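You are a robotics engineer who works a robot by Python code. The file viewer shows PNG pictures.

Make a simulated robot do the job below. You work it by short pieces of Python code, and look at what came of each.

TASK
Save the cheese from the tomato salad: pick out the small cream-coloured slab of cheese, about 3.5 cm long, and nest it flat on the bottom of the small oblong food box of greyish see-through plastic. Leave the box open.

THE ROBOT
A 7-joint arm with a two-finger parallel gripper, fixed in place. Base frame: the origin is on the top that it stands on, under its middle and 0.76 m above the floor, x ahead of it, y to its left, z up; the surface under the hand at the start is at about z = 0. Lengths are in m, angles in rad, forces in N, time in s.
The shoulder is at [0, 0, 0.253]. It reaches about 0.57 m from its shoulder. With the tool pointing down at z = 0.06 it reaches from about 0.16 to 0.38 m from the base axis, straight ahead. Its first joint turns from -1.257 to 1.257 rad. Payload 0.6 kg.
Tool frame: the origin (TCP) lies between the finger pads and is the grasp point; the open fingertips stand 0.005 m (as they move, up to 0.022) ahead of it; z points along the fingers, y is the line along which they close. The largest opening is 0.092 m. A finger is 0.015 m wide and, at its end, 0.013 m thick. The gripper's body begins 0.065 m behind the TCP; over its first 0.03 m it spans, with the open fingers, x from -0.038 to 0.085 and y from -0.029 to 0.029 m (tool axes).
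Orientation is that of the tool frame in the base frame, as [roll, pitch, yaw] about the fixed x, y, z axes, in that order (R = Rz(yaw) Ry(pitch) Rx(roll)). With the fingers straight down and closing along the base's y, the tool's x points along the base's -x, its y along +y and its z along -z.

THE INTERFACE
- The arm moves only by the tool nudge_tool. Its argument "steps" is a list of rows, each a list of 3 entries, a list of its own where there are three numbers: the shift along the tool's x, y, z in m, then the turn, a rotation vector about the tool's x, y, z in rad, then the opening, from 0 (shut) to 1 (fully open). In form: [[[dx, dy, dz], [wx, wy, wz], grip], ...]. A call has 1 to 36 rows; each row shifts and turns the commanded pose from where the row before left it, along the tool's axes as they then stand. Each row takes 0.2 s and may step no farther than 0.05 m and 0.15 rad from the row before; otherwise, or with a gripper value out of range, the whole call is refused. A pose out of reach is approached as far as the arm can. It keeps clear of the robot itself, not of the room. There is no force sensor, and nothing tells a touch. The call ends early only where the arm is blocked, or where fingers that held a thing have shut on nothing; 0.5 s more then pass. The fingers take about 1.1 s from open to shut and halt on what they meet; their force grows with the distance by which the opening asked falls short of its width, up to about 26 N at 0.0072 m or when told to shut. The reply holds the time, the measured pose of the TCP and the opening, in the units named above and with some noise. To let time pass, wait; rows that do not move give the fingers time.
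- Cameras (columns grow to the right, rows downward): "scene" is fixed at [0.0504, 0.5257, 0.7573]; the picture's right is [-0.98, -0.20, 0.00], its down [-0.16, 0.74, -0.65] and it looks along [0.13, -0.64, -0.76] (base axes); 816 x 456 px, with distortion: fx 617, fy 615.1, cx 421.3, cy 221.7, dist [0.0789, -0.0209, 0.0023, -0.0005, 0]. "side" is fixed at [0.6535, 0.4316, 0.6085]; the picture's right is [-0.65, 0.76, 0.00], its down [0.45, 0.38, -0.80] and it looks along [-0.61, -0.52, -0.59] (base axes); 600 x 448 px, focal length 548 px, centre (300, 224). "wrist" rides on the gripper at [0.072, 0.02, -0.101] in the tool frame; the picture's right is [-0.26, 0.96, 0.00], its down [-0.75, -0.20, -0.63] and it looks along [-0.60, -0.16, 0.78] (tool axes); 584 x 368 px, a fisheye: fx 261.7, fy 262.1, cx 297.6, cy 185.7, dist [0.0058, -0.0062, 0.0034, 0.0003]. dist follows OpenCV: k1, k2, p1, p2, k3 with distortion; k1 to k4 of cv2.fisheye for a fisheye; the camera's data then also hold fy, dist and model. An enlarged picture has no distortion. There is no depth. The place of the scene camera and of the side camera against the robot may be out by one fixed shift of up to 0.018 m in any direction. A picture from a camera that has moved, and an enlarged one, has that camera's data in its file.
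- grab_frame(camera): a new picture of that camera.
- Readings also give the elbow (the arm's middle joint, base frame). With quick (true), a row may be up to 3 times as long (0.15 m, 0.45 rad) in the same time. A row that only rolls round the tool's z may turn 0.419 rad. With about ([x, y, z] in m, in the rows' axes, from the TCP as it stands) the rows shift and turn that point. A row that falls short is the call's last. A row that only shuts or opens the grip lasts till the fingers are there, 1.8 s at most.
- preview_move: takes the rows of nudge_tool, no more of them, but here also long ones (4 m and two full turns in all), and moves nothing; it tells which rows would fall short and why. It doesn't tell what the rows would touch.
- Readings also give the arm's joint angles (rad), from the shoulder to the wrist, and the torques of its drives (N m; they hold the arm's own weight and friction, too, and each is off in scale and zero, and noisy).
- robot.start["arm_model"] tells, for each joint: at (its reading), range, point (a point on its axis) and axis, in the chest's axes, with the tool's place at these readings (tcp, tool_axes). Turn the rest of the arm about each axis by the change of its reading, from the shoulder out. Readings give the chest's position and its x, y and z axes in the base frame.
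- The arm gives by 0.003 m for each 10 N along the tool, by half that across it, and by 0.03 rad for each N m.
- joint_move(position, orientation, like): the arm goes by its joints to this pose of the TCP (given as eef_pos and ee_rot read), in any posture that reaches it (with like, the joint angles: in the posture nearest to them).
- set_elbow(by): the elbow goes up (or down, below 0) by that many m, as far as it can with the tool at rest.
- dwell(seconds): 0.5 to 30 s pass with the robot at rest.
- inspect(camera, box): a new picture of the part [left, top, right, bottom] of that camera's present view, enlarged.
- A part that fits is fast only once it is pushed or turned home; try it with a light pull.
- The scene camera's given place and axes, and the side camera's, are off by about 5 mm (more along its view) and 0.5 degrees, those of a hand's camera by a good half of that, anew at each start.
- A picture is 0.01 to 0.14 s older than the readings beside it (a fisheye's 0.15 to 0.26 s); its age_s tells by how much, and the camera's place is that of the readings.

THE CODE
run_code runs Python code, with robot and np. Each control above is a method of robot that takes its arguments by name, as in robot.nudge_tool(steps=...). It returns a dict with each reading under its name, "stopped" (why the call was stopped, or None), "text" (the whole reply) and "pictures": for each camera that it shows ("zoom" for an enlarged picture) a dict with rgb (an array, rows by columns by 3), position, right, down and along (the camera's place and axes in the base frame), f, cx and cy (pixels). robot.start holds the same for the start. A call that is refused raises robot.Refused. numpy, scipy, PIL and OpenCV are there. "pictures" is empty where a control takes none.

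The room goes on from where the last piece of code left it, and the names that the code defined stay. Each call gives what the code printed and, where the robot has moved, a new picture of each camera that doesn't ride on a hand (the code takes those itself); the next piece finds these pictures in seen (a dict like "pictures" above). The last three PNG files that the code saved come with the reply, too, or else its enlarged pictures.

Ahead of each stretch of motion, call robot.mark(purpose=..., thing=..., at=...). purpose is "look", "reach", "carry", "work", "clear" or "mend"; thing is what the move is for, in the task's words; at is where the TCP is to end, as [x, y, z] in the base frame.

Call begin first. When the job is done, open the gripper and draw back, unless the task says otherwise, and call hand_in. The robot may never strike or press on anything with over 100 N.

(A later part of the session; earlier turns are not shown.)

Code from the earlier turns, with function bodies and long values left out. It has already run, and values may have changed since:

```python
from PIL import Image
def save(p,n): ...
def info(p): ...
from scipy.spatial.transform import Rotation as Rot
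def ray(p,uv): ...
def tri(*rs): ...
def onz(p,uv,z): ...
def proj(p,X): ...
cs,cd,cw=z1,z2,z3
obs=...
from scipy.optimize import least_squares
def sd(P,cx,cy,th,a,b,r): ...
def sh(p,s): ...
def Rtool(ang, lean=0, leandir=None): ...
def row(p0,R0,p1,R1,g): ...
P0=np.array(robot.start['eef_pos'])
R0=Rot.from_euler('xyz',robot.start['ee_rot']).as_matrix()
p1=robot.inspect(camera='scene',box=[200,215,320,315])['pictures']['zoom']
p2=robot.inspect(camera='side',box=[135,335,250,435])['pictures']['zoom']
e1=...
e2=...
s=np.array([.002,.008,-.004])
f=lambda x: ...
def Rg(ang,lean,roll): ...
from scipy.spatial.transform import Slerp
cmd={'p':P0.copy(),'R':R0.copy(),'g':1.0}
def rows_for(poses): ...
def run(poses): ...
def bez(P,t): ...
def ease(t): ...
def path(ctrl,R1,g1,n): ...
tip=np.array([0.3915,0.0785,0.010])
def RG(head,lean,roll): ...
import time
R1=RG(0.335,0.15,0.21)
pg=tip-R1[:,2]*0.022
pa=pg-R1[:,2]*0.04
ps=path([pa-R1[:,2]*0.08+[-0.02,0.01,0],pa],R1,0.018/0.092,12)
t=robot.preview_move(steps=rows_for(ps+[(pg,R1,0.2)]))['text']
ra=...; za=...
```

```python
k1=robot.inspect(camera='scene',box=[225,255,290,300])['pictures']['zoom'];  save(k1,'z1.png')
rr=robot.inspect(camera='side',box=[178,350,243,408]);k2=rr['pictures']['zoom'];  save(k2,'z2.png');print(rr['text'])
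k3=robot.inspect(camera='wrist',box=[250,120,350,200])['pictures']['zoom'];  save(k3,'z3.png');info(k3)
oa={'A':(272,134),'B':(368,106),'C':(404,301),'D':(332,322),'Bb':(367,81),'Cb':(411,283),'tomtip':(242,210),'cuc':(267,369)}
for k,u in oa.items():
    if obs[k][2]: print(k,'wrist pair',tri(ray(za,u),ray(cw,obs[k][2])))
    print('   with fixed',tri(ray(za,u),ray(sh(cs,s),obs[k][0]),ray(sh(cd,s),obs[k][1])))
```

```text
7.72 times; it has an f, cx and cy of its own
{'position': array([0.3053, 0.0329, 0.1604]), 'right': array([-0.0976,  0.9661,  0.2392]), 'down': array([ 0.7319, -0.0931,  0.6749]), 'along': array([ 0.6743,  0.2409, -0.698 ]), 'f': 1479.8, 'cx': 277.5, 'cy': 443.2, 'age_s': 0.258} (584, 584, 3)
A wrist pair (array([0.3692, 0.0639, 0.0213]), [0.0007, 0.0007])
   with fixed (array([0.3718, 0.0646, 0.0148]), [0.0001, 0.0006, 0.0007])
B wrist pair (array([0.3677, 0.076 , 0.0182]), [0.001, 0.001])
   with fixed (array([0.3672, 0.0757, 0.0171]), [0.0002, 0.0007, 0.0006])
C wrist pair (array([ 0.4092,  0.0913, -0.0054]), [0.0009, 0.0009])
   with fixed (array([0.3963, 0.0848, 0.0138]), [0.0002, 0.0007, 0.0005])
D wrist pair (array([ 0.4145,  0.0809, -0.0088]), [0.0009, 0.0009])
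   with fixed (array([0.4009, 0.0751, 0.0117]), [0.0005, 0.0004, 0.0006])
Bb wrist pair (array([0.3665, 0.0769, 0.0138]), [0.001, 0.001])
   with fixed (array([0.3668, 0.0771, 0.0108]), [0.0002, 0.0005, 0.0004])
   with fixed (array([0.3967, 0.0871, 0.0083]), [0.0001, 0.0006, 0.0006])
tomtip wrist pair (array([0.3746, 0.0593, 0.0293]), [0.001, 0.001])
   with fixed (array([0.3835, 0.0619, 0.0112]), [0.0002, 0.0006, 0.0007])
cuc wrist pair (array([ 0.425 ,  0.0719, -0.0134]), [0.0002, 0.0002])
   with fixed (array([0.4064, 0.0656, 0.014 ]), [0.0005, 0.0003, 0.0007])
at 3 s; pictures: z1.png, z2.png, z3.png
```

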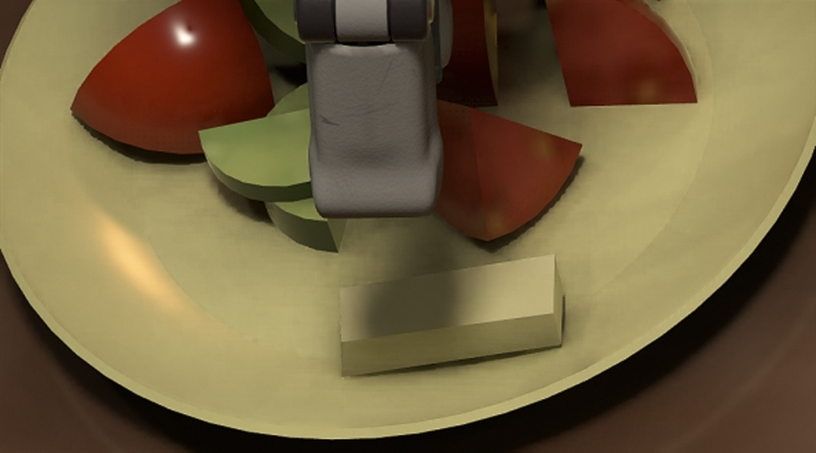

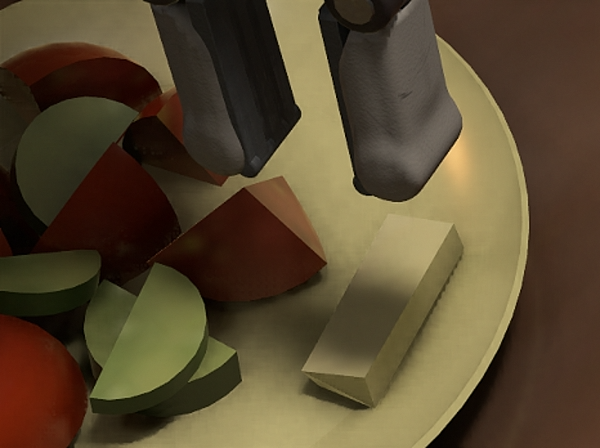

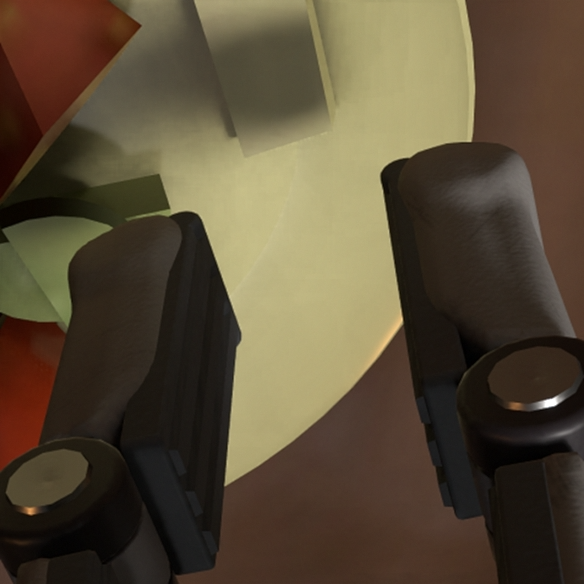

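```python
Pm=np.array(ra['eef_pos']);Rm=Rot.from_euler('xyz',ra['ee_rot']).as_matrix()
T=lambda X:np.round(1000*Rm.T@(X-Pm),1)
for nm,a,b in [('in near',(197,212),(302,115)),('in far',(242,340),(254,179))]:
    X,e=tri(ray(k3,a),ray(sh(k2,s),b));print(nm,T(X),e)
def onplane(p,uv,ax,val):
    o,d=ray(p,uv);o=Rm.T@(o-Pm);d=Rm.T@d;return np.round(1000*(o+d*(val-o[ax])/d[ax]),1)
print('wrist on x=+-7.5',onplane(k3,(197,212),0,.0075),onplane(k3,(242,340),0,-.0075),onplane(k3,(381,166),0,.0075))
print('side on y',onplane(sh(k2,s),(302,115),1,-.00875),onplane(sh(k2,s),(254,179),1,-.00875),onplane(sh(k2,s),(353,190),1,.00875))
print('scene',onplane(sh(k1,s),(378,217),1,.021),onplane(sh(k1,s),(311,175),1,.019),onplane(sh(k1,s),(443,165),1,.015))
pts={}
for k,u in oa.items():
    X,e=tri(ray(za,u),ray(sh(cs,s),obs[k][0]),ray(sh(cd,s),obs[k][1]));pts[k]=X
    print(k,T(X),T(tri(ray(za,u),ray(sh(cd,s),obs[k][1]))[0]))
ex={'tom apex':[(za,(157,304)),(sh(cd,s),(133,92))],'tom far':[(za,(106,380)),(sh(k2,s),(149,263)),(sh(p1,s),(388,221))],'tom near':[(za,(91,160)),(sh(cd,s),(182,77)),(sh(cs,s),(570,42))],
'cuc bot':[(za,(258,339)),(sh(cd,s),(130,341)),(sh(cs,s),(265,177))],'cuc2 corner':[(za,(123,385)),(sh(cd,s),(19,189)),(sh(p1,s),(384,223))]}
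for k,l in ex.items():
    X,e=tri(*[ray(*a) for a in l]);pts[k]=X;print(k,X,T(X),e)
```

```text
in near [ 7.8 -5.2 18. ] [0.0004, 0.0004]
in far [-7.6 -5.4 18.6] [0.0006, 0.0006]
wrist on x=+-7.5 [ 7.5 -5.  19. ] [-7.5 -4.9 19. ] [ 7.5 12.6 19.4]
side on y [11.7 -8.7 21.6] [-4.3 -8.7 21.8] [-2.7  8.7 22.5]
scene [-0.4 21.  21.5] [-9.2 19.  15.4] [ 8.2 15.  17.4]
A [22.  -4.4 50.9] [22.  -4.5 50.4]
B [22.3  7.8 51.1] [22.4  7.7 50.4]
C [-7.3  5.1 58.5] [-7.   5.  58.1]
D [-8.1 -5.8 58.4] [-7.9 -5.9 58.3]
Bb [23.2  7.9 57.6] [23.2  7.8 57.1]
Cb [-7.7  5.9 64.5] [-7.6  5.8 64. ]
tomtip [ 12.4 -11.7  54.5] [ 12.5 -11.8  54.1]
cuc [-10.5 -15.9  54.3] [-10.4 -16.   54. ]
tom apex [0.3883 0.0489 0.0256] [ 10.1 -22.3  37.7] [0.0007, 0.0007]
tom far [0.4051 0.043  0.0167] [ -2.3 -35.4  46. ] [0.0008, 0.0011, 0.0003]
tom near [0.3763 0.043  0.0117] [ 25.4 -26.3  48.8] [0.0004, 0.0009, 0.0006]
cuc bot [0.4064 0.0657 0.0065] [ -9.4 -17.4  61.6] [0.0005, 0.0008, 0.0004]
cuc2 corner [0.4051 0.0451 0.0184] [ -3.2 -33.2  44.9] [0.0009, 0.0012, 0.0005]
at 3 s; pictures: none, as the robot has not moved
```

```python
rim_a=[(418,0),(460,50),(495,110),(520,180),(531,250),(529,300),(468,468),(430,520),(385,563)]
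f=lambda x:[np.linalg.norm(onz(p,u,x[3])[:2]-x[:2])-x[2] for p,rr in [(sh(p1,s),e1),(sh(p2,s),e2),(za,rim_a)] for u in rr]
o=least_squares(f,[.39,.04,.06,.015]);print(o.x,np.std(o.fun));pl=o.x
for u in [(60,10),(150,22),(240,58),(365,370),(345,420),(325,447)]: print(np.linalg.norm(onz(za,u,0.0063)[:2]-pl[:2]),end=' ')
print()
def platez(X):
    r=np.linalg.norm(X[:,:2]-pl[:2],axis=1)
    return np.where(r>pl[2],0,np.interp(r,[0,0.0417,pl[2]-.001],[0.0063,0.0063,pl[3]]))
def fing(w):
    xs,ys=np.meshgrid(np.linspace(-.0075,.0075,7),np.linspace(w/2,w/2+.013,27))
    a=np.c_[xs.ravel(),ys.ravel(),0*xs.ravel()];return a*[1,-1,1],a
for drx in (0.02,0,-0.02,-0.04):
  Rn=Rm@Rot.from_rotvec([drx,0,0.06]).as_matrix()
  for w,yc in ((0.0175,0.001),(0.0113,0.001),(0.0113,0.0)):
    c=Pm+Rm@np.array([-0.002,yc,0.058])
    print(drx,w,yc,[round(1000*float(np.min((c+a@Rn.T)[:,2]-platez(c+a@Rn.T))),1) for a in fing(w)])
print(onplane(za,(280,105),2,.0573),onplane(za,(323,305),2,.0635))
```

```text
[0.4022 0.0404 0.0623 0.0151] 0.0006682874594258158
0.04163810182598759 0.04181409233032042 0.042178702662393396 0.043308322720886076 0.04423173173297653 0.044266861647145335 
0.02 0.0175 0.001 [1.0, 0.8]
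0.02 0.0113 0.001 [1.6, 1.5]
0.02 0.0113 0.0 [1.4, 1.7]
0 0.0175 0.001 [0.6, 1.2]
0 0.0113 0.001 [1.3, 1.9]
0 0.0113 0.0 [1.1, 2.1]
-0.02 0.0175 0.001 [0.2, 1.7]
-0.02 0.0113 0.001 [0.9, 2.3]
-0.02 0.0113 0.0 [0.7, 2.5]
-0.04 0.0175 0.001 [-0.2, 2.2]
-0.04 0.0113 0.001 [0.6, 2.7]
-0.04 0.0113 0.0 [0.4, 2.9]
[23.1 -3.3 57.3] [-7.3 -6.8 63.5]
at 3 s; pictures: none, as the robot has not moved
```

```python
Pc1,Rc1=cmd['p'].copy(),cmd['R'].copy()
R2=Rc1@Rot.from_rotvec([0,0,0.06]).as_matrix()
pg=Pc1+Rc1@np.array([-0.002,-0.003,0.0395]);pb=Pc1+Rc1@np.array([-0.002,-0.003,0.029])
ps=path([pb-R2[:,2]*0.015,pb],R2,cmd['g'],5)
t=robot.preview_move(steps=rows_for(ps+[(pg+R2[:,2]*0.002,R2,0.2)]))['text'];print(t)
def look3():
    global m1,m2,m3
    time.sleep(0.4)
    m1=robot.inspect(camera='scene',box=[228,260,293,305])['pictures']['zoom'];  save(m1,'z1.png')
    m2=robot.inspect(camera='side',box=[183,355,243,411])['pictures']['zoom'];  save(m2,'z2.png')
    m3=robot.inspect(camera='wrist',box=[245,90,350,190])['pictures']['zoom'];  save(m3,'z3.png')
if 'every row' in t:
    robot.mark(purpose='reach',thing='slab of cheese',at=pg.tolist())
    rb=run(ps);look3()
```

```text
every row is in reach
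clock: 4.6
eef_pos: [0.3919, 0.0693, 0.0433]
ee_rot: [2.923, 0.139, -2.869]
width: 0.0175
joint angles: [-0.007, 1.452, 0.22, 0.428, -0.075, 1.183, -0.194]
joint torques: [0.48, -6.99, 0.41, -1.99, -0.25, -0.13, 0.05]
elbow: [0.1928, 0.005, 0.254]
joints allow a turn about the tool's z of: [3.491, -2.967]
chest position: [-0.0007, -0.0008, 0.2531]
chest axes: [[1.0, 0.0, 0.0], [0.0, 1.0, 0.0], [0.0, 0.0, 1.0]] 
stopped None err [-0.0002  0.001   0.0017] [ 0.0003 -0.0024  0.0027]
at 5 s; pictures: scene, side, z1.png, z2.png, z3.png
```

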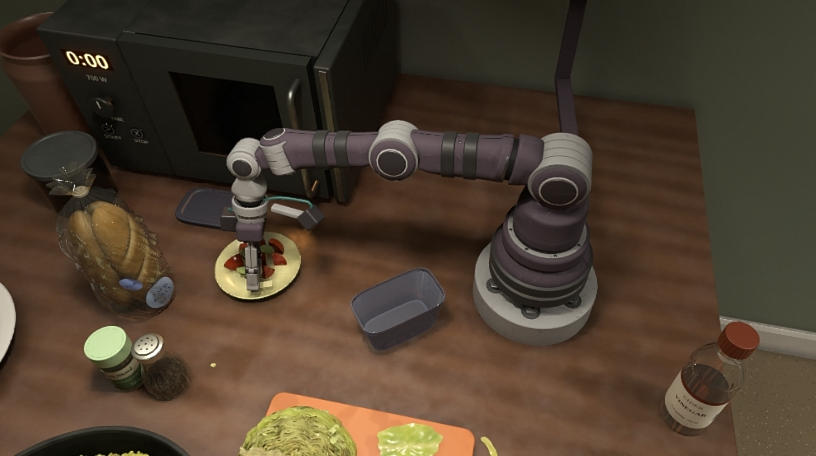

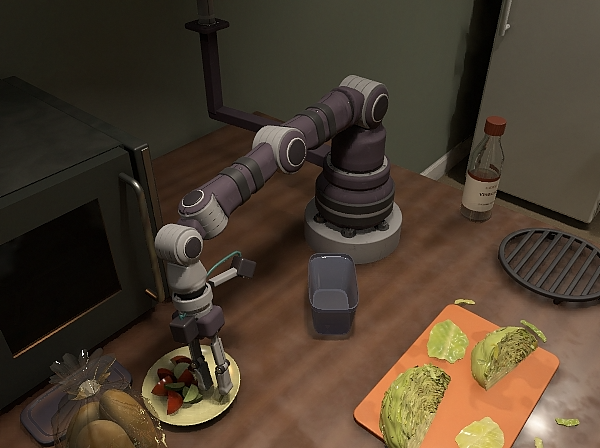

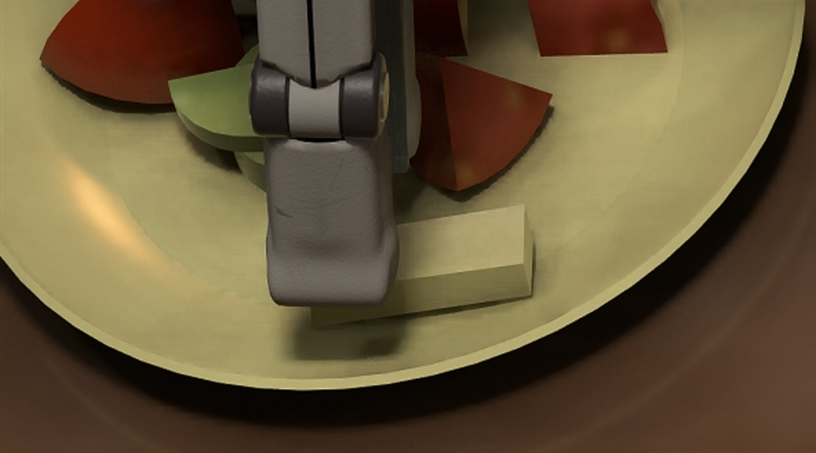

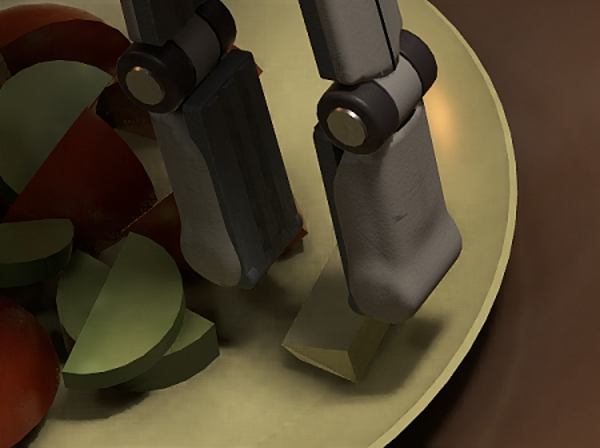

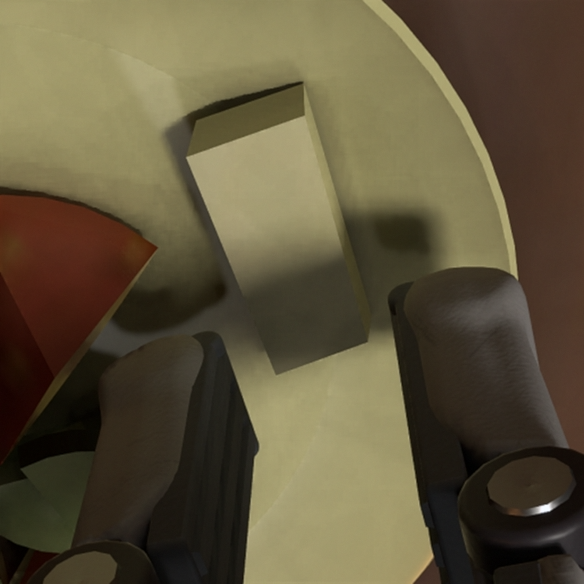

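```python
Pm=np.array(rb['eef_pos']);Rm=Rot.from_euler('xyz',rb['ee_rot']).as_matrix()
print(T(m3['position']))
for nm,l in [('in near',[(m3,(217,332)),(sh(m2,s),(304,225)),(sh(m1,s),(408,172))]),('in far',[(m3,(260,450)),(sh(m2,s),(251,291))])]:
    X,e=tri(*[ray(*a) for a in l]);print(nm,T(X),e,T(tri(*[ray(*a) for a in l[:2]])[0]))
ob={'A':(188,157),'B':(305,116),'C':(366,342),'D':(276,374),'Bb':(303,83),'tomtip':(158,247)}
for k,u in ob.items():
    X,e=tri(ray(m3,u),ray(sh(cs,s),obs[k][0]),ray(sh(cd,s),obs[k][1]))
    print(k,T(X),T(tri(ray(m3,u),ray(sh(cd,s),obs[k][1]))[0]),T(pts[k]),e)
for k in pts: print(k,T(pts[k]))
for a in (15,22,30,40):
    a=np.radians(a);print(T(pts['tom apex']+np.cos(a)*(pts['tomtip']-pts['tom apex'])+np.sin(a)*(pts['tom far']-pts['tom apex'])))
for w,yc in ((0.0175,0.003),(0.0113,0.003)):
    c=Pm+Rm@np.array([0,yc,0.033])
    print(w,yc,[round(1000*float(np.min((c+a@Rm.T)[:,2]-platez(c+a@Rm.T))),1) for a in fing(w)])
print(T(pg))
print(robot.grab_frame(camera='wrist')['text'])
```

```text
[  72.8   19.2 -100. ]
in near [ 8.1 -6.1 20.6] [0.0001, 0.0007, 0.0006] [ 8.1 -6.2 20.2]
in far [-7.2 -6.3 20.7] [0.0005, 0.0005] [-7.2 -6.3 20.7]
A [24.5 -4.4 24.9] [24.5 -4.5 24.5] [24.4 -4.7 25. ] [0.0004, 0.0005, 0.0009]
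B [25.6  7.7 25. ] [25.6  7.6 24.5] [25.5  7.5 25.1] [0.0, 0.0007, 0.0007]
C [-4.1  7.  32.6] [-3.8  6.8 32.3] [-4.2  6.8 32.6] [0.0003, 0.0006, 0.0006]
D [-5.7 -4.  32.6] [-5.5 -4.2 32.5] [-5.8 -4.  32.6] [0.0005, 0.0004, 0.0006]
Bb [26.4  7.8 31.5] [26.4  7.7 31.1] [26.4  7.6 31.6] [0.0, 0.0005, 0.0005]
tomtip [ 14.5 -11.1  28.6] [ 14.6 -11.2  28.3] [ 14.4 -11.3  28.6] [0.0006, 0.0004, 0.0009]
A [24.4 -4.7 25. ]
B [25.5  7.5 25.1]
C [-4.2  6.8 32.6]
D [-5.8 -4.  32.6]
Bb [26.4  7.6 31.6]
Cb [-4.5  7.6 38.6]
tomtip [ 14.4 -11.3  28.6]
cuc [ -8.8 -14.   28.4]
tom apex [ 11.3 -21.8  11.9]
tom far [ -1.9 -34.   20.2]
tom near [ 26.3 -26.7  22.9]
cuc bot [ -7.7 -15.5  35.7]
cuc2 corner [ -2.7 -31.8  19.1]
[ 10.9 -14.9  30.2]
[  9.2 -16.7  30.5]
[  7.4 -18.8  30.6]
[  5.2 -21.6  30.1]
0.0175 0.003 [0.0, 0.4]
0.0113 0.003 [0.7, 0.9]
[ 0.3 -1.3 11.9]
taken
at 5 s; pictures: none, as the robot has not moved
```

```python
pg=cmd['p']+cmd['R']@np.array([-0.0003,0.0002,0.012])
ps=path([pg],R2,cmd['g'],4)
t=robot.preview_move(steps=rows_for(ps))['text'];print(t)
if 'every row' in t:
    robot.mark(purpose='reach',thing='slab of cheese',at=pg.tolist())
    rc=run(ps);look3();print(T(np.array(rc['eef_pos'])),T(m3['position']))
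```

```text
every row is in reach
clock: 5.8
eef_pos: [0.3921, 0.0729, 0.031]
ee_rot: [2.923, 0.139, -2.869]
width: 0.0175
joint angles: [-0.026, 1.532, 0.227, 0.319, -0.058, 1.21, -0.208]
joint torques: [-0.64, -5.12, 0.68, -1.72, -0.09, 0.04, 0.0]
elbow: [0.1884, 0.0098, 0.238]
joints allow a turn about the tool's z of: [3.316, -2.793]
chest position: [-0.0007, -0.0008, 0.2531]
chest axes: [[1.0, 0.0, 0.0], [0.0, 1.0, 0.0], [0.0, 0.0, 1.0]] 
stopped None err [-0.0011  0.0014  0.0009] [ 0.0003 -0.0024  0.0027]
[ 0.6  0.7 12.8] [ 72.2  19.8 -88.9]
at 6 s; pictures: scene, side, z1.png, z2.png, z3.png
```

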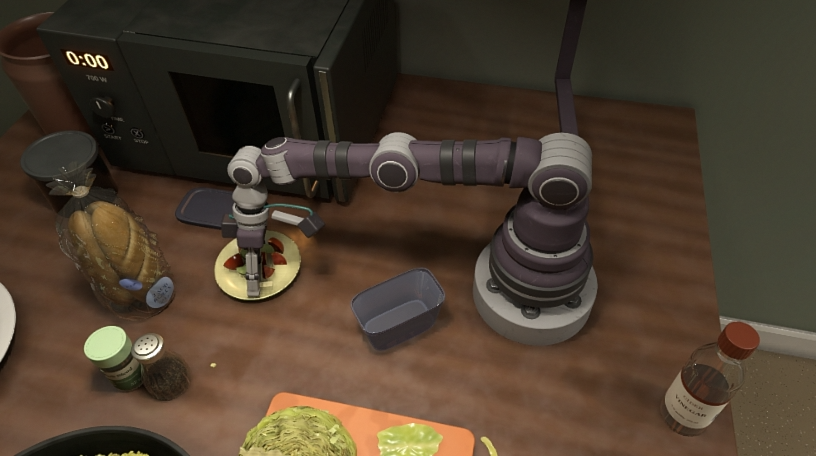

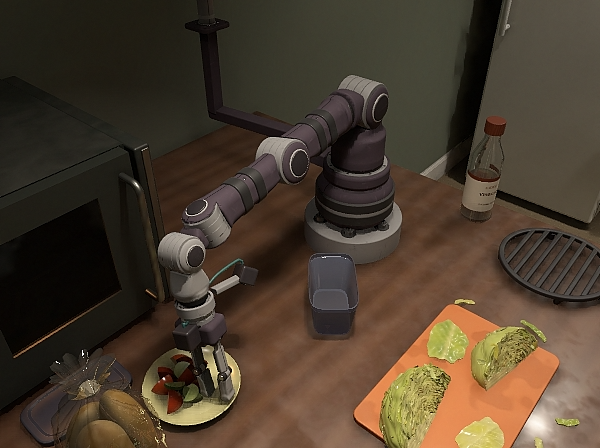

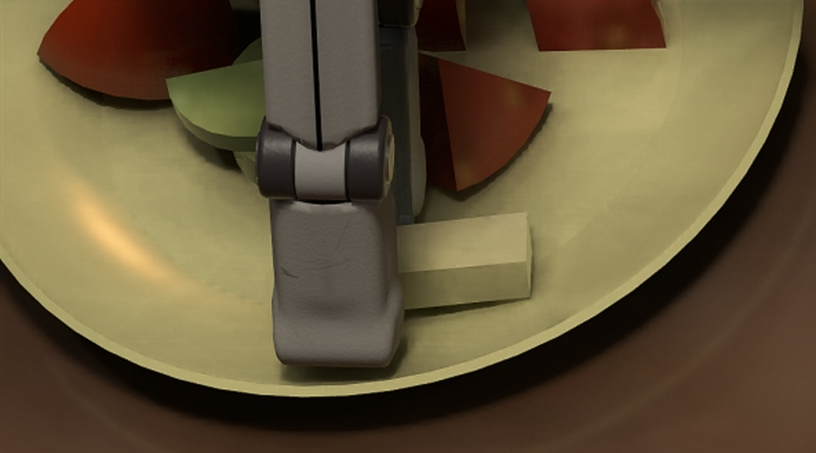

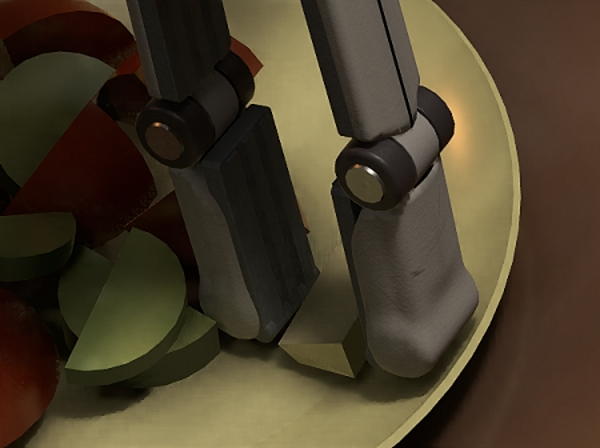

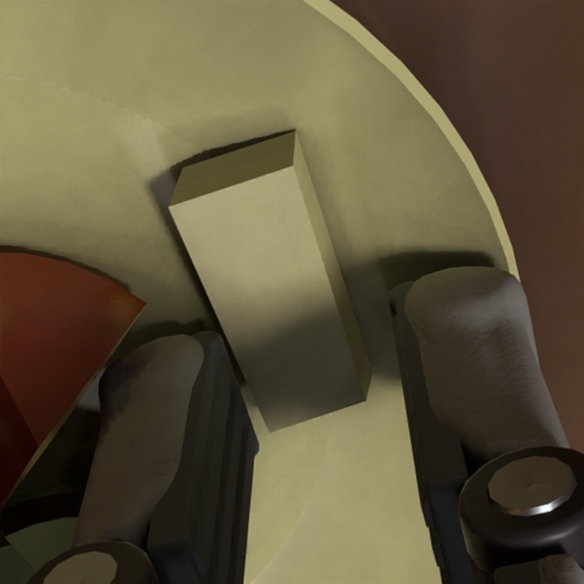

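```python
L={'in near':[(m3,(217,332)),(sh(m2,s),(320,273))],'in far':[(m3,(260,450)),(sh(m2,s),(269,344))],
'A':[(m3,(169,208)),(sh(m1,s),(527,212))],'B':[(m3,(293,165)),(sh(m1,s),(527,262))],'Bb':[(m3,(295,130)),(sh(m1,s),(529,298))],
'C':[(m3,(365,401)),(sh(m2,s),(341,344))],'D':[(m3,(269,432)),(sh(m2,s),(279,343))],'Cb':[(m3,(370,370)),(sh(m2,s),(355,378))],'tomtip':[(m3,(147,304)),(sh(m1,s),(457,191))]}
for k,l in L.items():
    X,e=tri(*[ray(*a) for a in l]);print(k,T(X),T(pts[k]) if k in pts else '',e)
n1=robot.inspect(camera='wrist',box=[262,125,330,180])['pictures']['zoom']
n2=robot.inspect(camera='side',box=[198,380,232,406])['pictures']['zoom']
for n,nm in((n1,'z1.png'),(n2,'z2.png')):
    Image.fromarray((255*(n['rgb']/255.)**0.55).astype(np.uint8)).save(nm)
print(T(n1['position']))
```

```text
in near [ 8.1 -5.3 29.8]  [0.0005, 0.0005]
in far [-7.4 -5.3 31.1]  [0.0004, 0.0004]
A [24.2 -4.3 26.5] [24.4 -4.7 25. ] [0.0007, 0.0007]
B [25.4  7.5 25.5] [25.5  7.5 25.1] [0.0006, 0.0006]
Bb [25.7  7.8 32.4] [26.4  7.6 31.6] [0.0005, 0.0005]
C [-4.3  6.7 30.8] [-4.2  6.8 32.6] [0.0006, 0.0006]
D [-6.1 -4.2 31.8] [-5.8 -4.  32.6] [0.0007, 0.0007]
Cb [-4.5  7.7 37.2] [-4.5  7.6 38.6] [0.0004, 0.0004]
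tomtip [ 14.1 -10.   28.3] [ 14.4 -11.3  28.6] [0.0002, 0.0002]
[ 72.2  19.8 -88.9]
at 6 s; pictures: z1.png, z2.png
```

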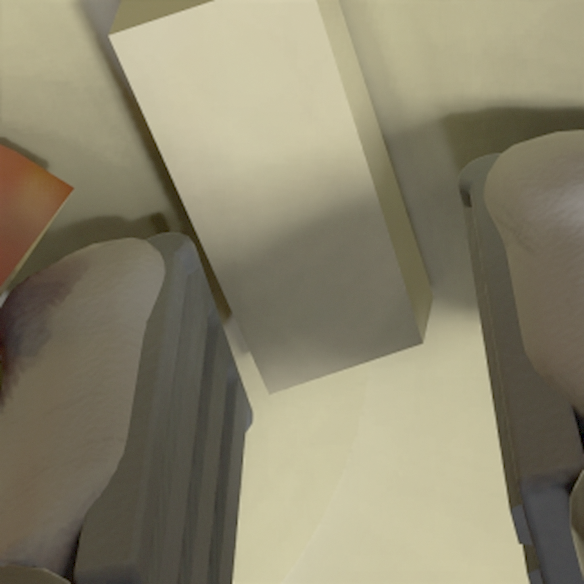

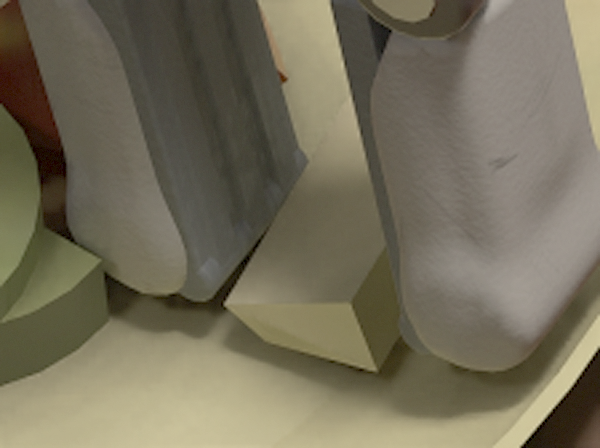

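```python
q1=cmd['p']+cmd['R']@np.array([0,-0.0003,-0.003]);q2=cmd['p']+cmd['R']@np.array([-0.0005,-0.0017,-0.0035])
robot.mark(purpose='mend',thing='slab of cheese',at=q2.tolist())
rd=run([(q1,R2,cmd['g']),(q2,R2,cmd['g'])]);look3();print(T(np.array(rd['eef_pos'])),T(m3['position']),T(cmd['p']))
```

```text
clock: 6.8
eef_pos: [0.391, 0.0696, 0.0315]
ee_rot: [2.923, 0.137, -2.869]
width: 0.0175
joint angles: [-0.017, 1.513, 0.223, 0.349, -0.066, 1.201, -0.206]
joint torques: [0.18, -7.06, 0.47, -1.81, -0.18, -0.13, 0.04]
elbow: [0.1913, 0.0072, 0.2417]
joints allow a turn about the tool's z of: [0.0, 0.0]
chest position: [-0.0007, -0.0008, 0.2531]
chest axes: [[1.0, 0.0, 0.0], [0.0, 1.0, 0.0], [0.0, 0.0, 1.0]] 
stopped None err [-0.0029  0.0004 -0.0017] [ 0.0003 -0.0004  0.0031]
[ 2.4 -2.  11.4] [ 72.3  17.7 -91.1] [-0.5 -2.8  9.9]
at 7 s; pictures: scene, side, z1.png, z2.png, z3.png
```

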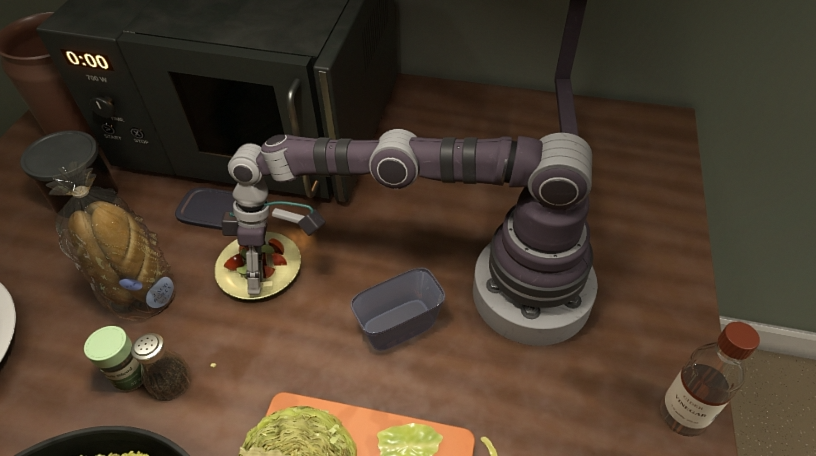

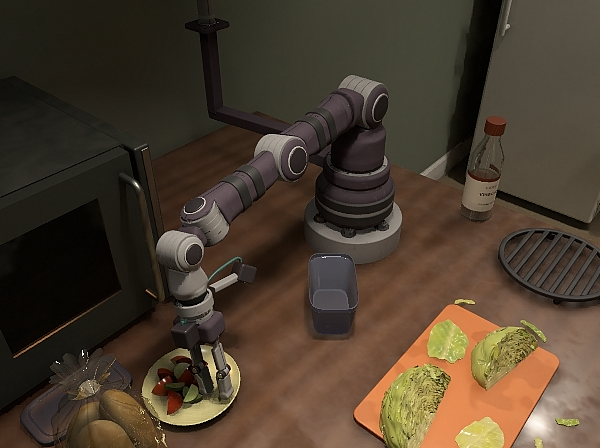

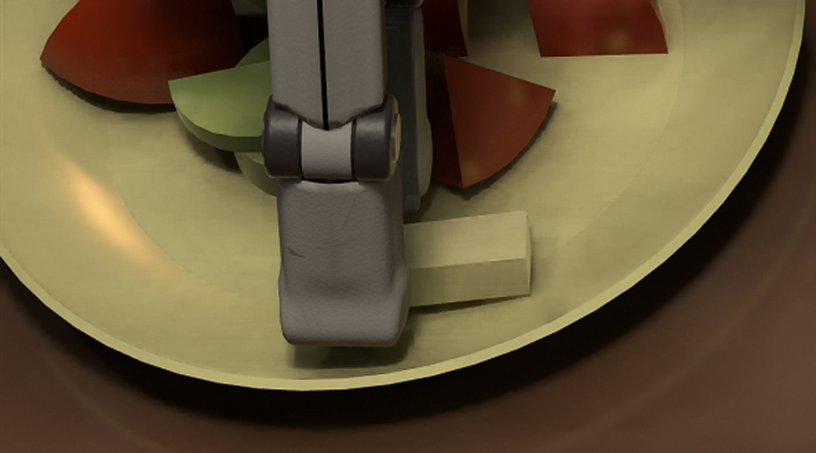

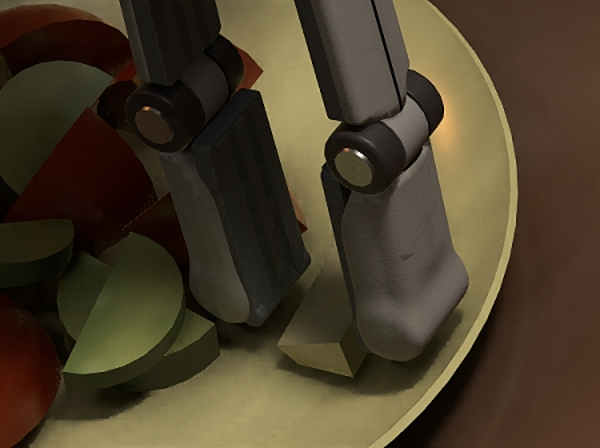

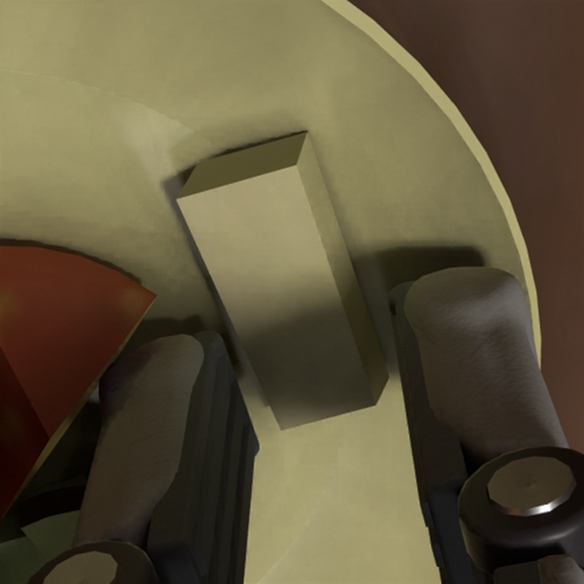

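```python
L={'in near':[(m3,(217,332)),(sh(m2,s),(311,262))],'in far':[(m3,(260,450)),(sh(m2,s),(260,328))],
'A':[(m3,(177,199)),(sh(m1,s),(526,210))],'B':[(m3,(298,165)),(sh(m1,s),(526,257))],'Bb':[(m3,(307,131)),(sh(m1,s),(529,294))],
'C':[(m3,(376,405)),(sh(m2,s),(338,342))],'D':[(m3,(281,430)),(sh(m2,s),(277,345))],'Cb':[(m3,(388,375)),(sh(m2,s),(352,377))],'tomtip':[(m3,(156,296)),(sh(m1,s),(463,187))]}
for k,l in L.items():
    X,e=tri(*[ray(*a) for a in l]);print(k,T(X),T(pts[k]) if k in pts else '',e)
print(T(robot.grab_frame(camera='wrist')['pictures']['wrist']['position']))
for dx in (0,-0.001):
  for dz in (0.005,0.007):
    print(dx,dz,robot.preview_move(steps=[[[dx,0,dz],[0,0,0],cmd['g']]])['text'])
```

```text
in near [ 8.4 -7.2 28.1]  [0.0001, 0.0001]
in far [-6.8 -7.1 28.7]  [0.0002, 0.0002]
A [23.8 -6.1 27.7] [24.4 -4.7 25. ] [0.0008, 0.0008]
B [24.9  5.7 26.1] [25.5  7.5 25.1] [0.0009, 0.0009]
Bb [25.2  6.6 32.4] [26.4  7.6 31.6] [0.0009, 0.0009]
C [-5.   6.1 29.8] [-4.2  6.8 32.6] [0.0, 0.0]
D [-6.7 -4.7 31.6] [-5.8 -4.  32.6] [0.0001, 0.0001]
Cb [-5.6  7.6 36. ] [-4.5  7.6 38.6] [0.0, 0.0]
tomtip [ 14.5 -11.3  28.2] [ 14.4 -11.3  28.6] [0.0006, 0.0006]
[ 72.3  17.7 -91.1]
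0 0.005 every row is in reach
0 0.007 would fall short: row 1 (row 1: the arm is stretched; short by 0.007 m and 0.0 rad; no clear posture reaches the last pose from here; it does with the tool turned by [0.07, -0.244, -0.052] rad about the base axes)
-0.001 0.005 would fall short: row 1 (row 1: the arm is stretched; short by 0.006 m and 0.0 rad; no clear posture reaches the last pose from here; it does with the tool turned by [0.07, -0.244, -0.052] rad about the base axes)
-0.001 0.007 would fall short: row 1 (row 1: the arm is stretched; short by 0.008 m and 0.0 rad; no clear posture reaches the last pose from here; it does with the tool turned by [0.07, -0.244, -0.052] rad about the base axes)
at 7 s; pictures: scene, side
```

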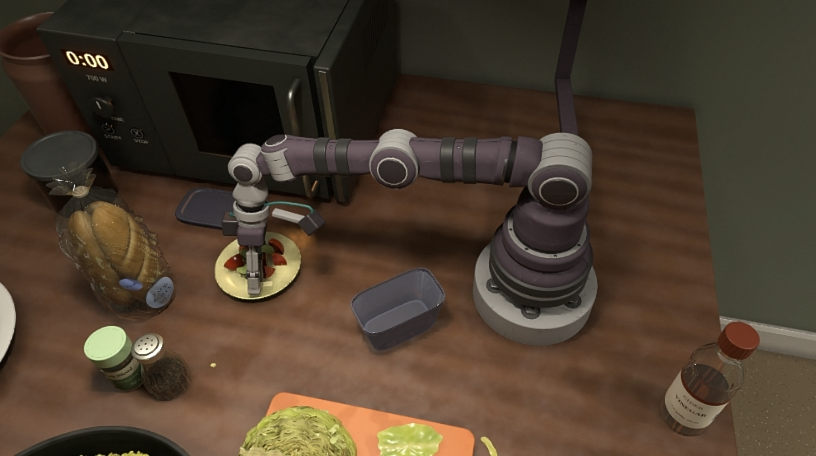

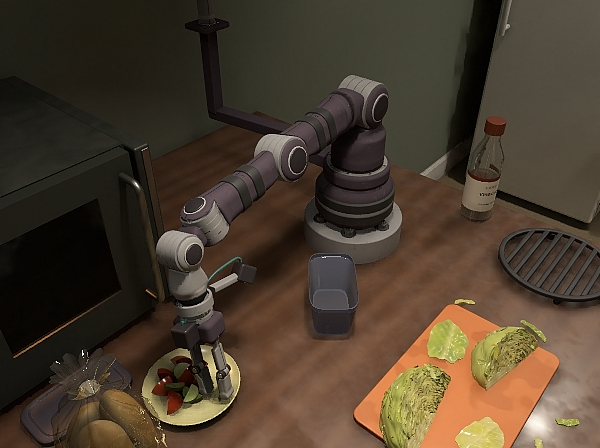

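```python
g2_=0.0212/0.092
q0=cmd['p'].copy()
ps=[(q0+R2@np.array([0,-0.0002,0]),R2,g2_),(q0+R2@np.array([0,-0.0003,0.0002]),R2,g2_),(q0+R2@np.array([0,-0.0003,0.0008]),R2,g2_),(q0+R2@np.array([0,-0.0003,0.0024]),R2,g2_),(q0+R2@np.array([0,-0.0003,0.0039]),R2,g2_)]
print(robot.preview_move(steps=rows_for(ps))['text'])
robot.mark(purpose='reach',thing='slab of cheese',at=ps[-1][0].tolist())
re_=run(ps);look3();print(T(np.array(re_['eef_pos'])),T(m3['position']),T(cmd['p']))
```

```text
would fall short: row 5 (row 5: the arm is stretched; short by 0.003 m and 0.0 rad; no clear posture reaches the last pose from here; it does with the tool turned by [0.07, -0.244, -0.052] rad about the base axes)
clock: 8.3
eef_pos: [0.3921, 0.0706, 0.0321]
ee_rot: [2.923, 0.137, -2.869]
width: 0.0212
joint angles: [-0.021, 1.524, 0.225, 0.337, -0.063, 1.203, -0.208]
joint torques: [-0.54, -4.0, 0.64, -1.27, -0.06, -0.01, -0.04]
elbow: [0.1876, 0.0118, 0.2398]
joints allow a turn about the tool's z of: [3.491, -2.967]
chest position: [-0.0007, -0.0008, 0.2531]
chest axes: [[1.0, 0.0, 0.0001], [0.0, 1.0, 0.0], [-0.0001, 0.0, 1.0]] 
stopped None err [-0.0022  0.0007  0.0028] [ 0.0003 -0.0004  0.0031]
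[ 1.  -1.3 11.2] [ 72.9  17.7 -88.8] [-0.5 -3.1 13.8]
at 8 s; pictures: scene, side, z1.png, z2.png, z3.png
```

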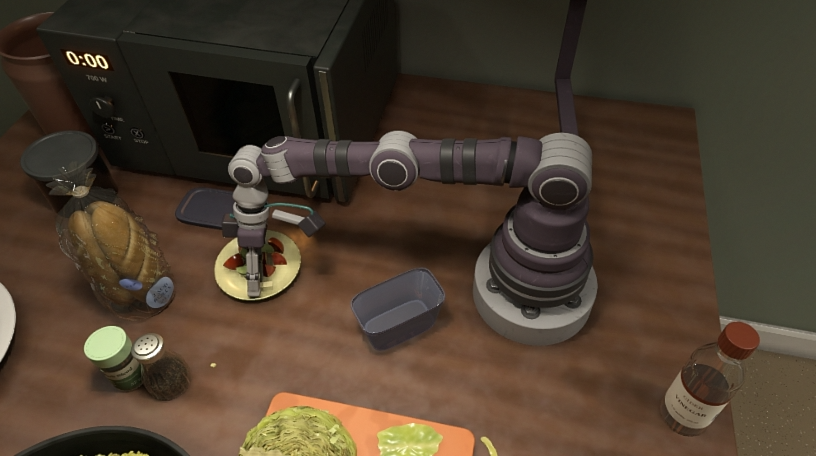

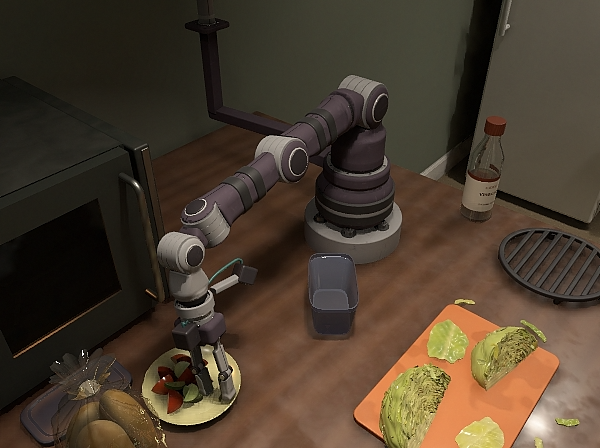

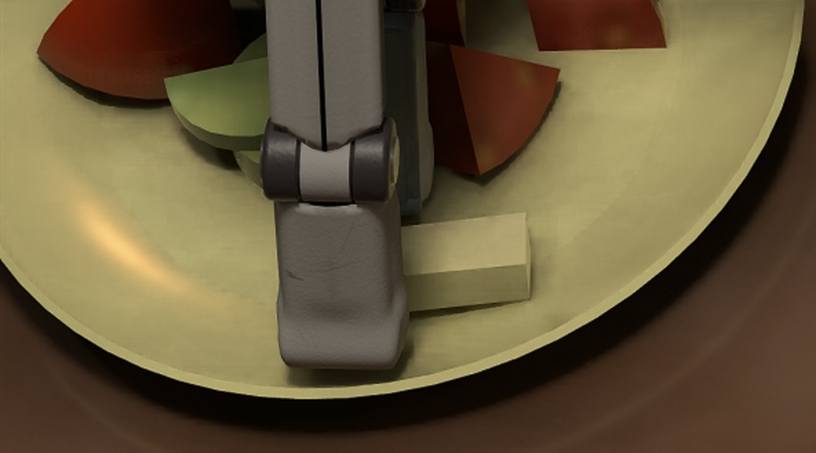

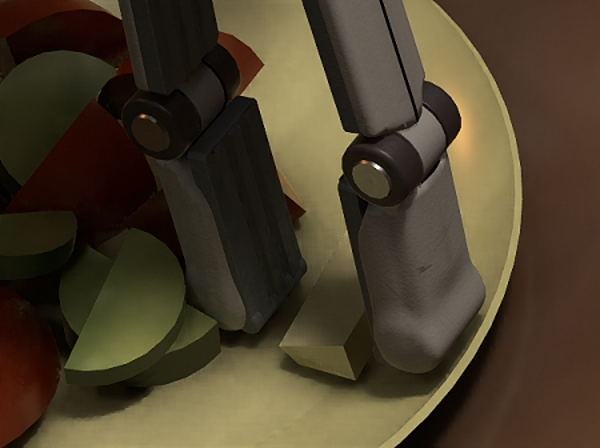

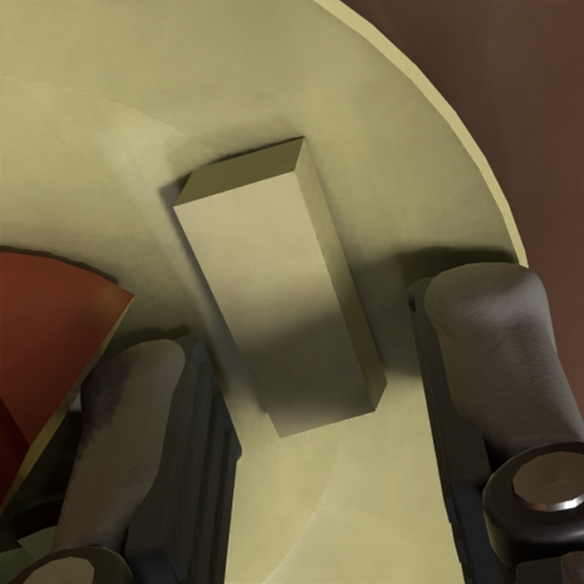

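```python
def br(n,nm): Image.fromarray((255*(n['rgb']/255.)**0.55).astype(np.uint8)).save(nm)
n2=robot.inspect(camera='side',box=[196,378,238,408])['pictures']['zoom'];br(n2,'z2.png')
n1=robot.inspect(camera='wrist',box=[245,125,300,185])['pictures']['zoom'];br(n1,'z1.png')
n3=robot.inspect(camera='scene',box=[200,215,320,315])['pictures']['zoom'];br(n3,'z3.png')
L={'in near':[(m3,(200,337)),(sh(m2,s),(307,271))],'in far':[(m3,(243,454)),(sh(m2,s),(257,334))],
'A':[(m3,(173,207)),(sh(m1,s),(525,212))],'B':[(m3,(294,171)),(sh(m1,s),(526,263))],'Bb':[(m3,(304,137)),(sh(m1,s),(528,299))],
'C':[(m3,(374,411)),(sh(m2,s),(343,346))],'D':[(m3,(281,438)),(sh(m2,s),(279,345))],'Cb':[(m3,(387,381)),(sh(m2,s),(355,380))],'tomtip':[(m3,(134,295)),(sh(m1,s),(480,175))],
'cuc':[(sh(m2,s),(217,327)),(sh(m2,s),(217,327))]}
for k,l in L.items():
    if k=='cuc': continue
    X,e=tri(*[ray(*a) for a in l]);print(k,X,T(X),T(pts[k]) if k in pts else '',e)
print('knuckle far cap',T(tri(ray(sh(m2,s),(371,180)),ray(sh(m1,s),(260,160)))[0]),'near cap',T(tri(ray(m3,(554,480)),ray(sh(m1,s),(394,158)))[0]))
print('outer silhouette',[onplane(sh(m1,s),(345,368),1,y) for y in (.021,.023,.025)])
print([T(np.array([pl[0]+pl[2]*np.cos(a),pl[1]+pl[2]*np.sin(a),pl[3]])) for a in (1.7,1.8,1.9,2.0)])
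```

```text
in near [0.3884 0.0663 0.0106] [ 8.7 -8.8 30.6]  [0.0001, 0.0001]
in far [0.4025 0.0703 0.0124] [-6.1 -8.8 30.8]  [0.0001, 0.0001]
A [0.373  0.0639 0.0109] [23.9 -6.4 28.6] [24.4 -4.7 25. ] [0.0005, 0.0005]
B [0.3686 0.0744 0.0142] [25.   5.3 27.7] [25.5  7.5 25.1] [0.0007, 0.0007]
Bb [0.3684 0.0768 0.0084] [25.3  6.3 33.9] [26.4  7.6 31.6] [0.0006, 0.0006]
C [0.3966 0.0838 0.0152] [-4.4  6.1 31. ] [-4.2  6.8 32.6] [0.0002, 0.0002]
D [0.4015 0.0744 0.0121] [-6.2 -4.7 32.1] [-5.8 -4.  32.6] [0.0002, 0.0002]
Cb [0.3972 0.0868 0.0098] [-5.1  7.6 37.1] [-4.5  7.6 38.6] [0.0, 0.0]
tomtip [0.3812 0.0598 0.0121] [ 17.  -12.4  27. ] [ 14.4 -11.3  28.6] [0.0004, 0.0004]
knuckle far cap [-7.7 23.5 -7.7] near cap [ 9.7 21.2 -5.6]
outer silhouette [array([ 1.7, 21. , 34.8]), array([ 2. , 23. , 32.8]), array([ 2.3, 25. , 30.9])]
[array([-7.1, 24. , 35.5]), array([-0.9, 24.7, 34.8]), array([ 5.2, 24.9, 33.9]), array([11.4, 24.4, 33. ])]
at 8 s; pictures: z2.png, z1.png, z3.png
```

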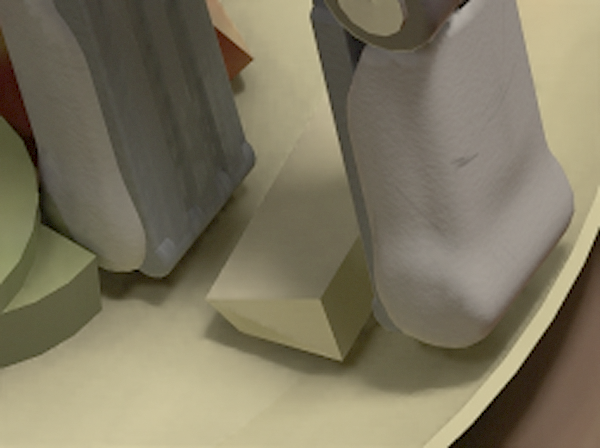

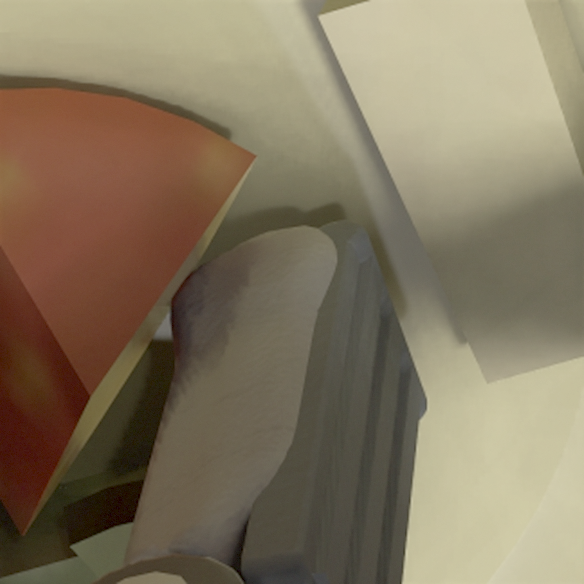

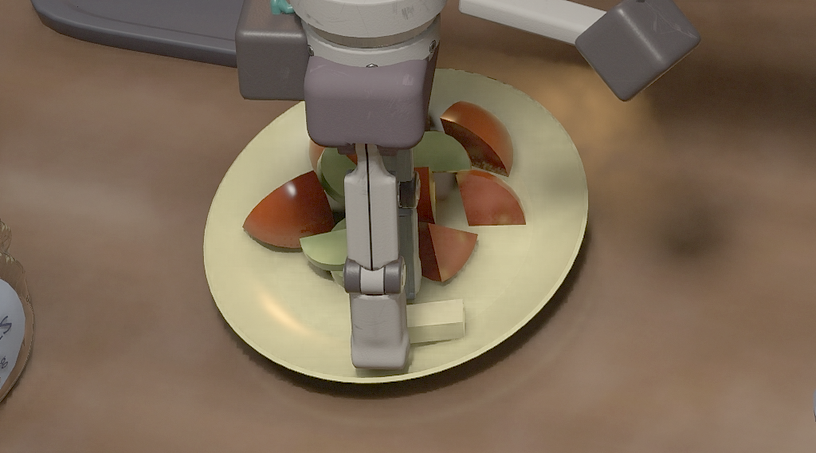

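```python
q0=cmd['p'].copy();q=q0+R2@np.array([0,-0.0003,-0.0013])
gc=0.008/0.092
robot.mark(purpose='reach',thing='slab of cheese',at=q.tolist())
rf=run([(q,R2,0.017/0.092),(q,R2,0.0125/0.092),(q,R2,gc)]);look3();print(T(np.array(rf['eef_pos'])),T(m3['position']),T(cmd['p']))
```

```text
clock: 9.5
eef_pos: [0.3919, 0.0706, 0.0316]
ee_rot: [2.921, 0.137, -2.869]
width: 0.0121
joint angles: [-0.021, 1.531, 0.229, 0.326, -0.061, 1.208, -0.209]
joint torques: [0.17, -6.68, 0.59, -1.93, -0.2, -0.04, 0.01]
elbow: [0.1929, 0.0094, 0.2373]
joints allow a turn about the tool's z of: [3.491, -2.967]
chest position: [-0.0007, -0.0008, 0.2531]
chest axes: [[1.0, 0.0, 0.0], [0.0, 1.0, 0.0], [0.0, 0.0, 1.0]] 
stopped None err [-0.0024  0.0013  0.0011] [-0.0017 -0.0004  0.0031]
[ 1.3 -1.3 11.6] [ 73.1  17.6 -88.4] [-0.5 -3.4 12.5]
at 10 s; pictures: scene, side, z1.png, z2.png, z3.png
```

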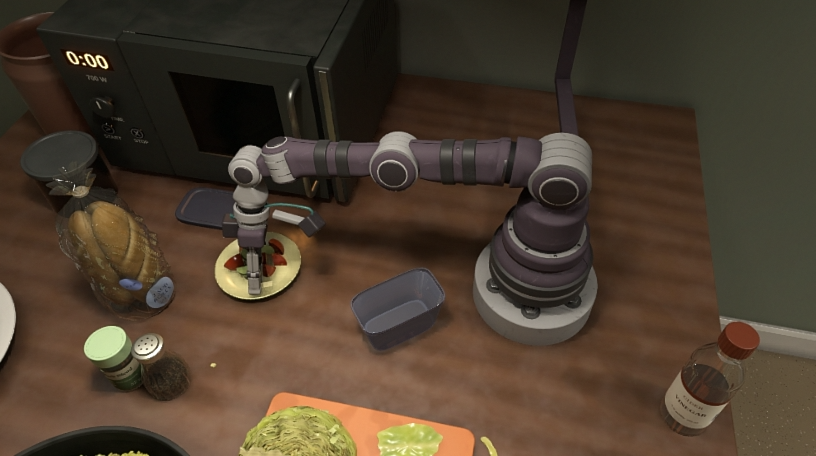

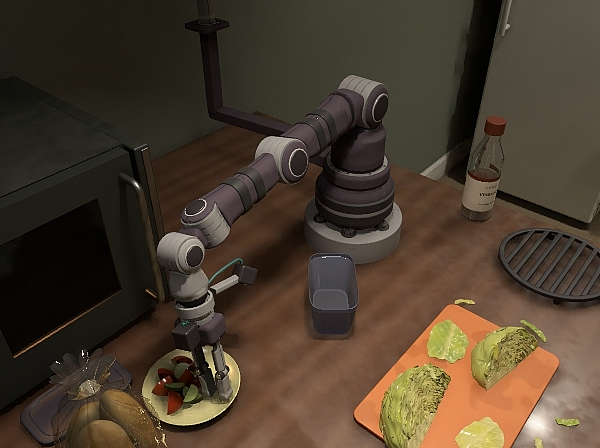

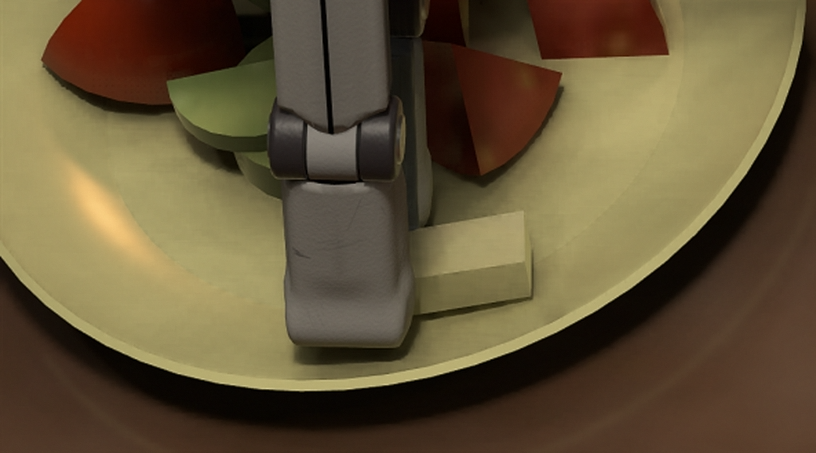

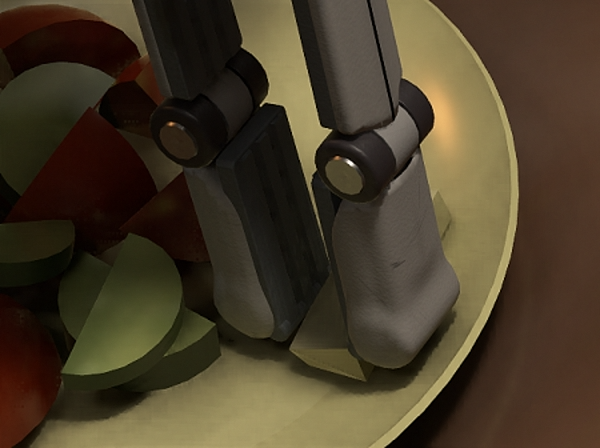

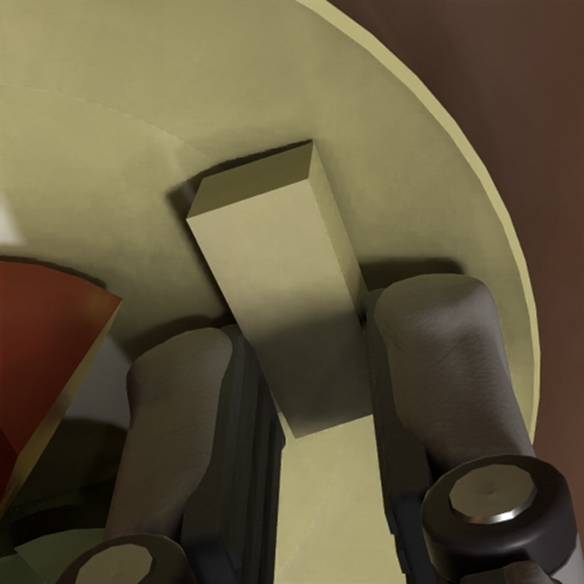

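```python
q=cmd['p']+np.array([-0.006,-0.003,0.028])
ps=path([cmd['p']-R2[:,2]*0.015,q],R2,gc,4)
robot.mark(purpose='carry',thing='slab of cheese',at=[0.175,0.093,0.03])
rg=run(ps);look3()
```

```text
clock: 10.8
eef_pos: [0.3853, 0.0673, 0.0584]
ee_rot: [2.921, 0.137, -2.869]
width: 0.0121
joint angles: [0.023, 1.293, 0.213, 0.663, -0.098, 1.11, -0.171]
joint torques: [0.28, -6.98, 0.71, -1.82, -0.22, -0.07, 0.05]
elbow: [0.1884, 0.001, 0.2888]
joints allow a turn about the tool's z of: [3.84, -3.316]
chest position: [-0.0007, -0.0008, 0.2531]
chest axes: [[1.0, 0.0, 0.0], [0.0, 1.0, 0.0], [0.0, 0.0, 1.0]] 
stopped None err [-0.003   0.001  -0.0001] [-0.0017 -0.0004  0.0031]
at 11 s; pictures: scene, side, z1.png, z2.png, z3.png
```

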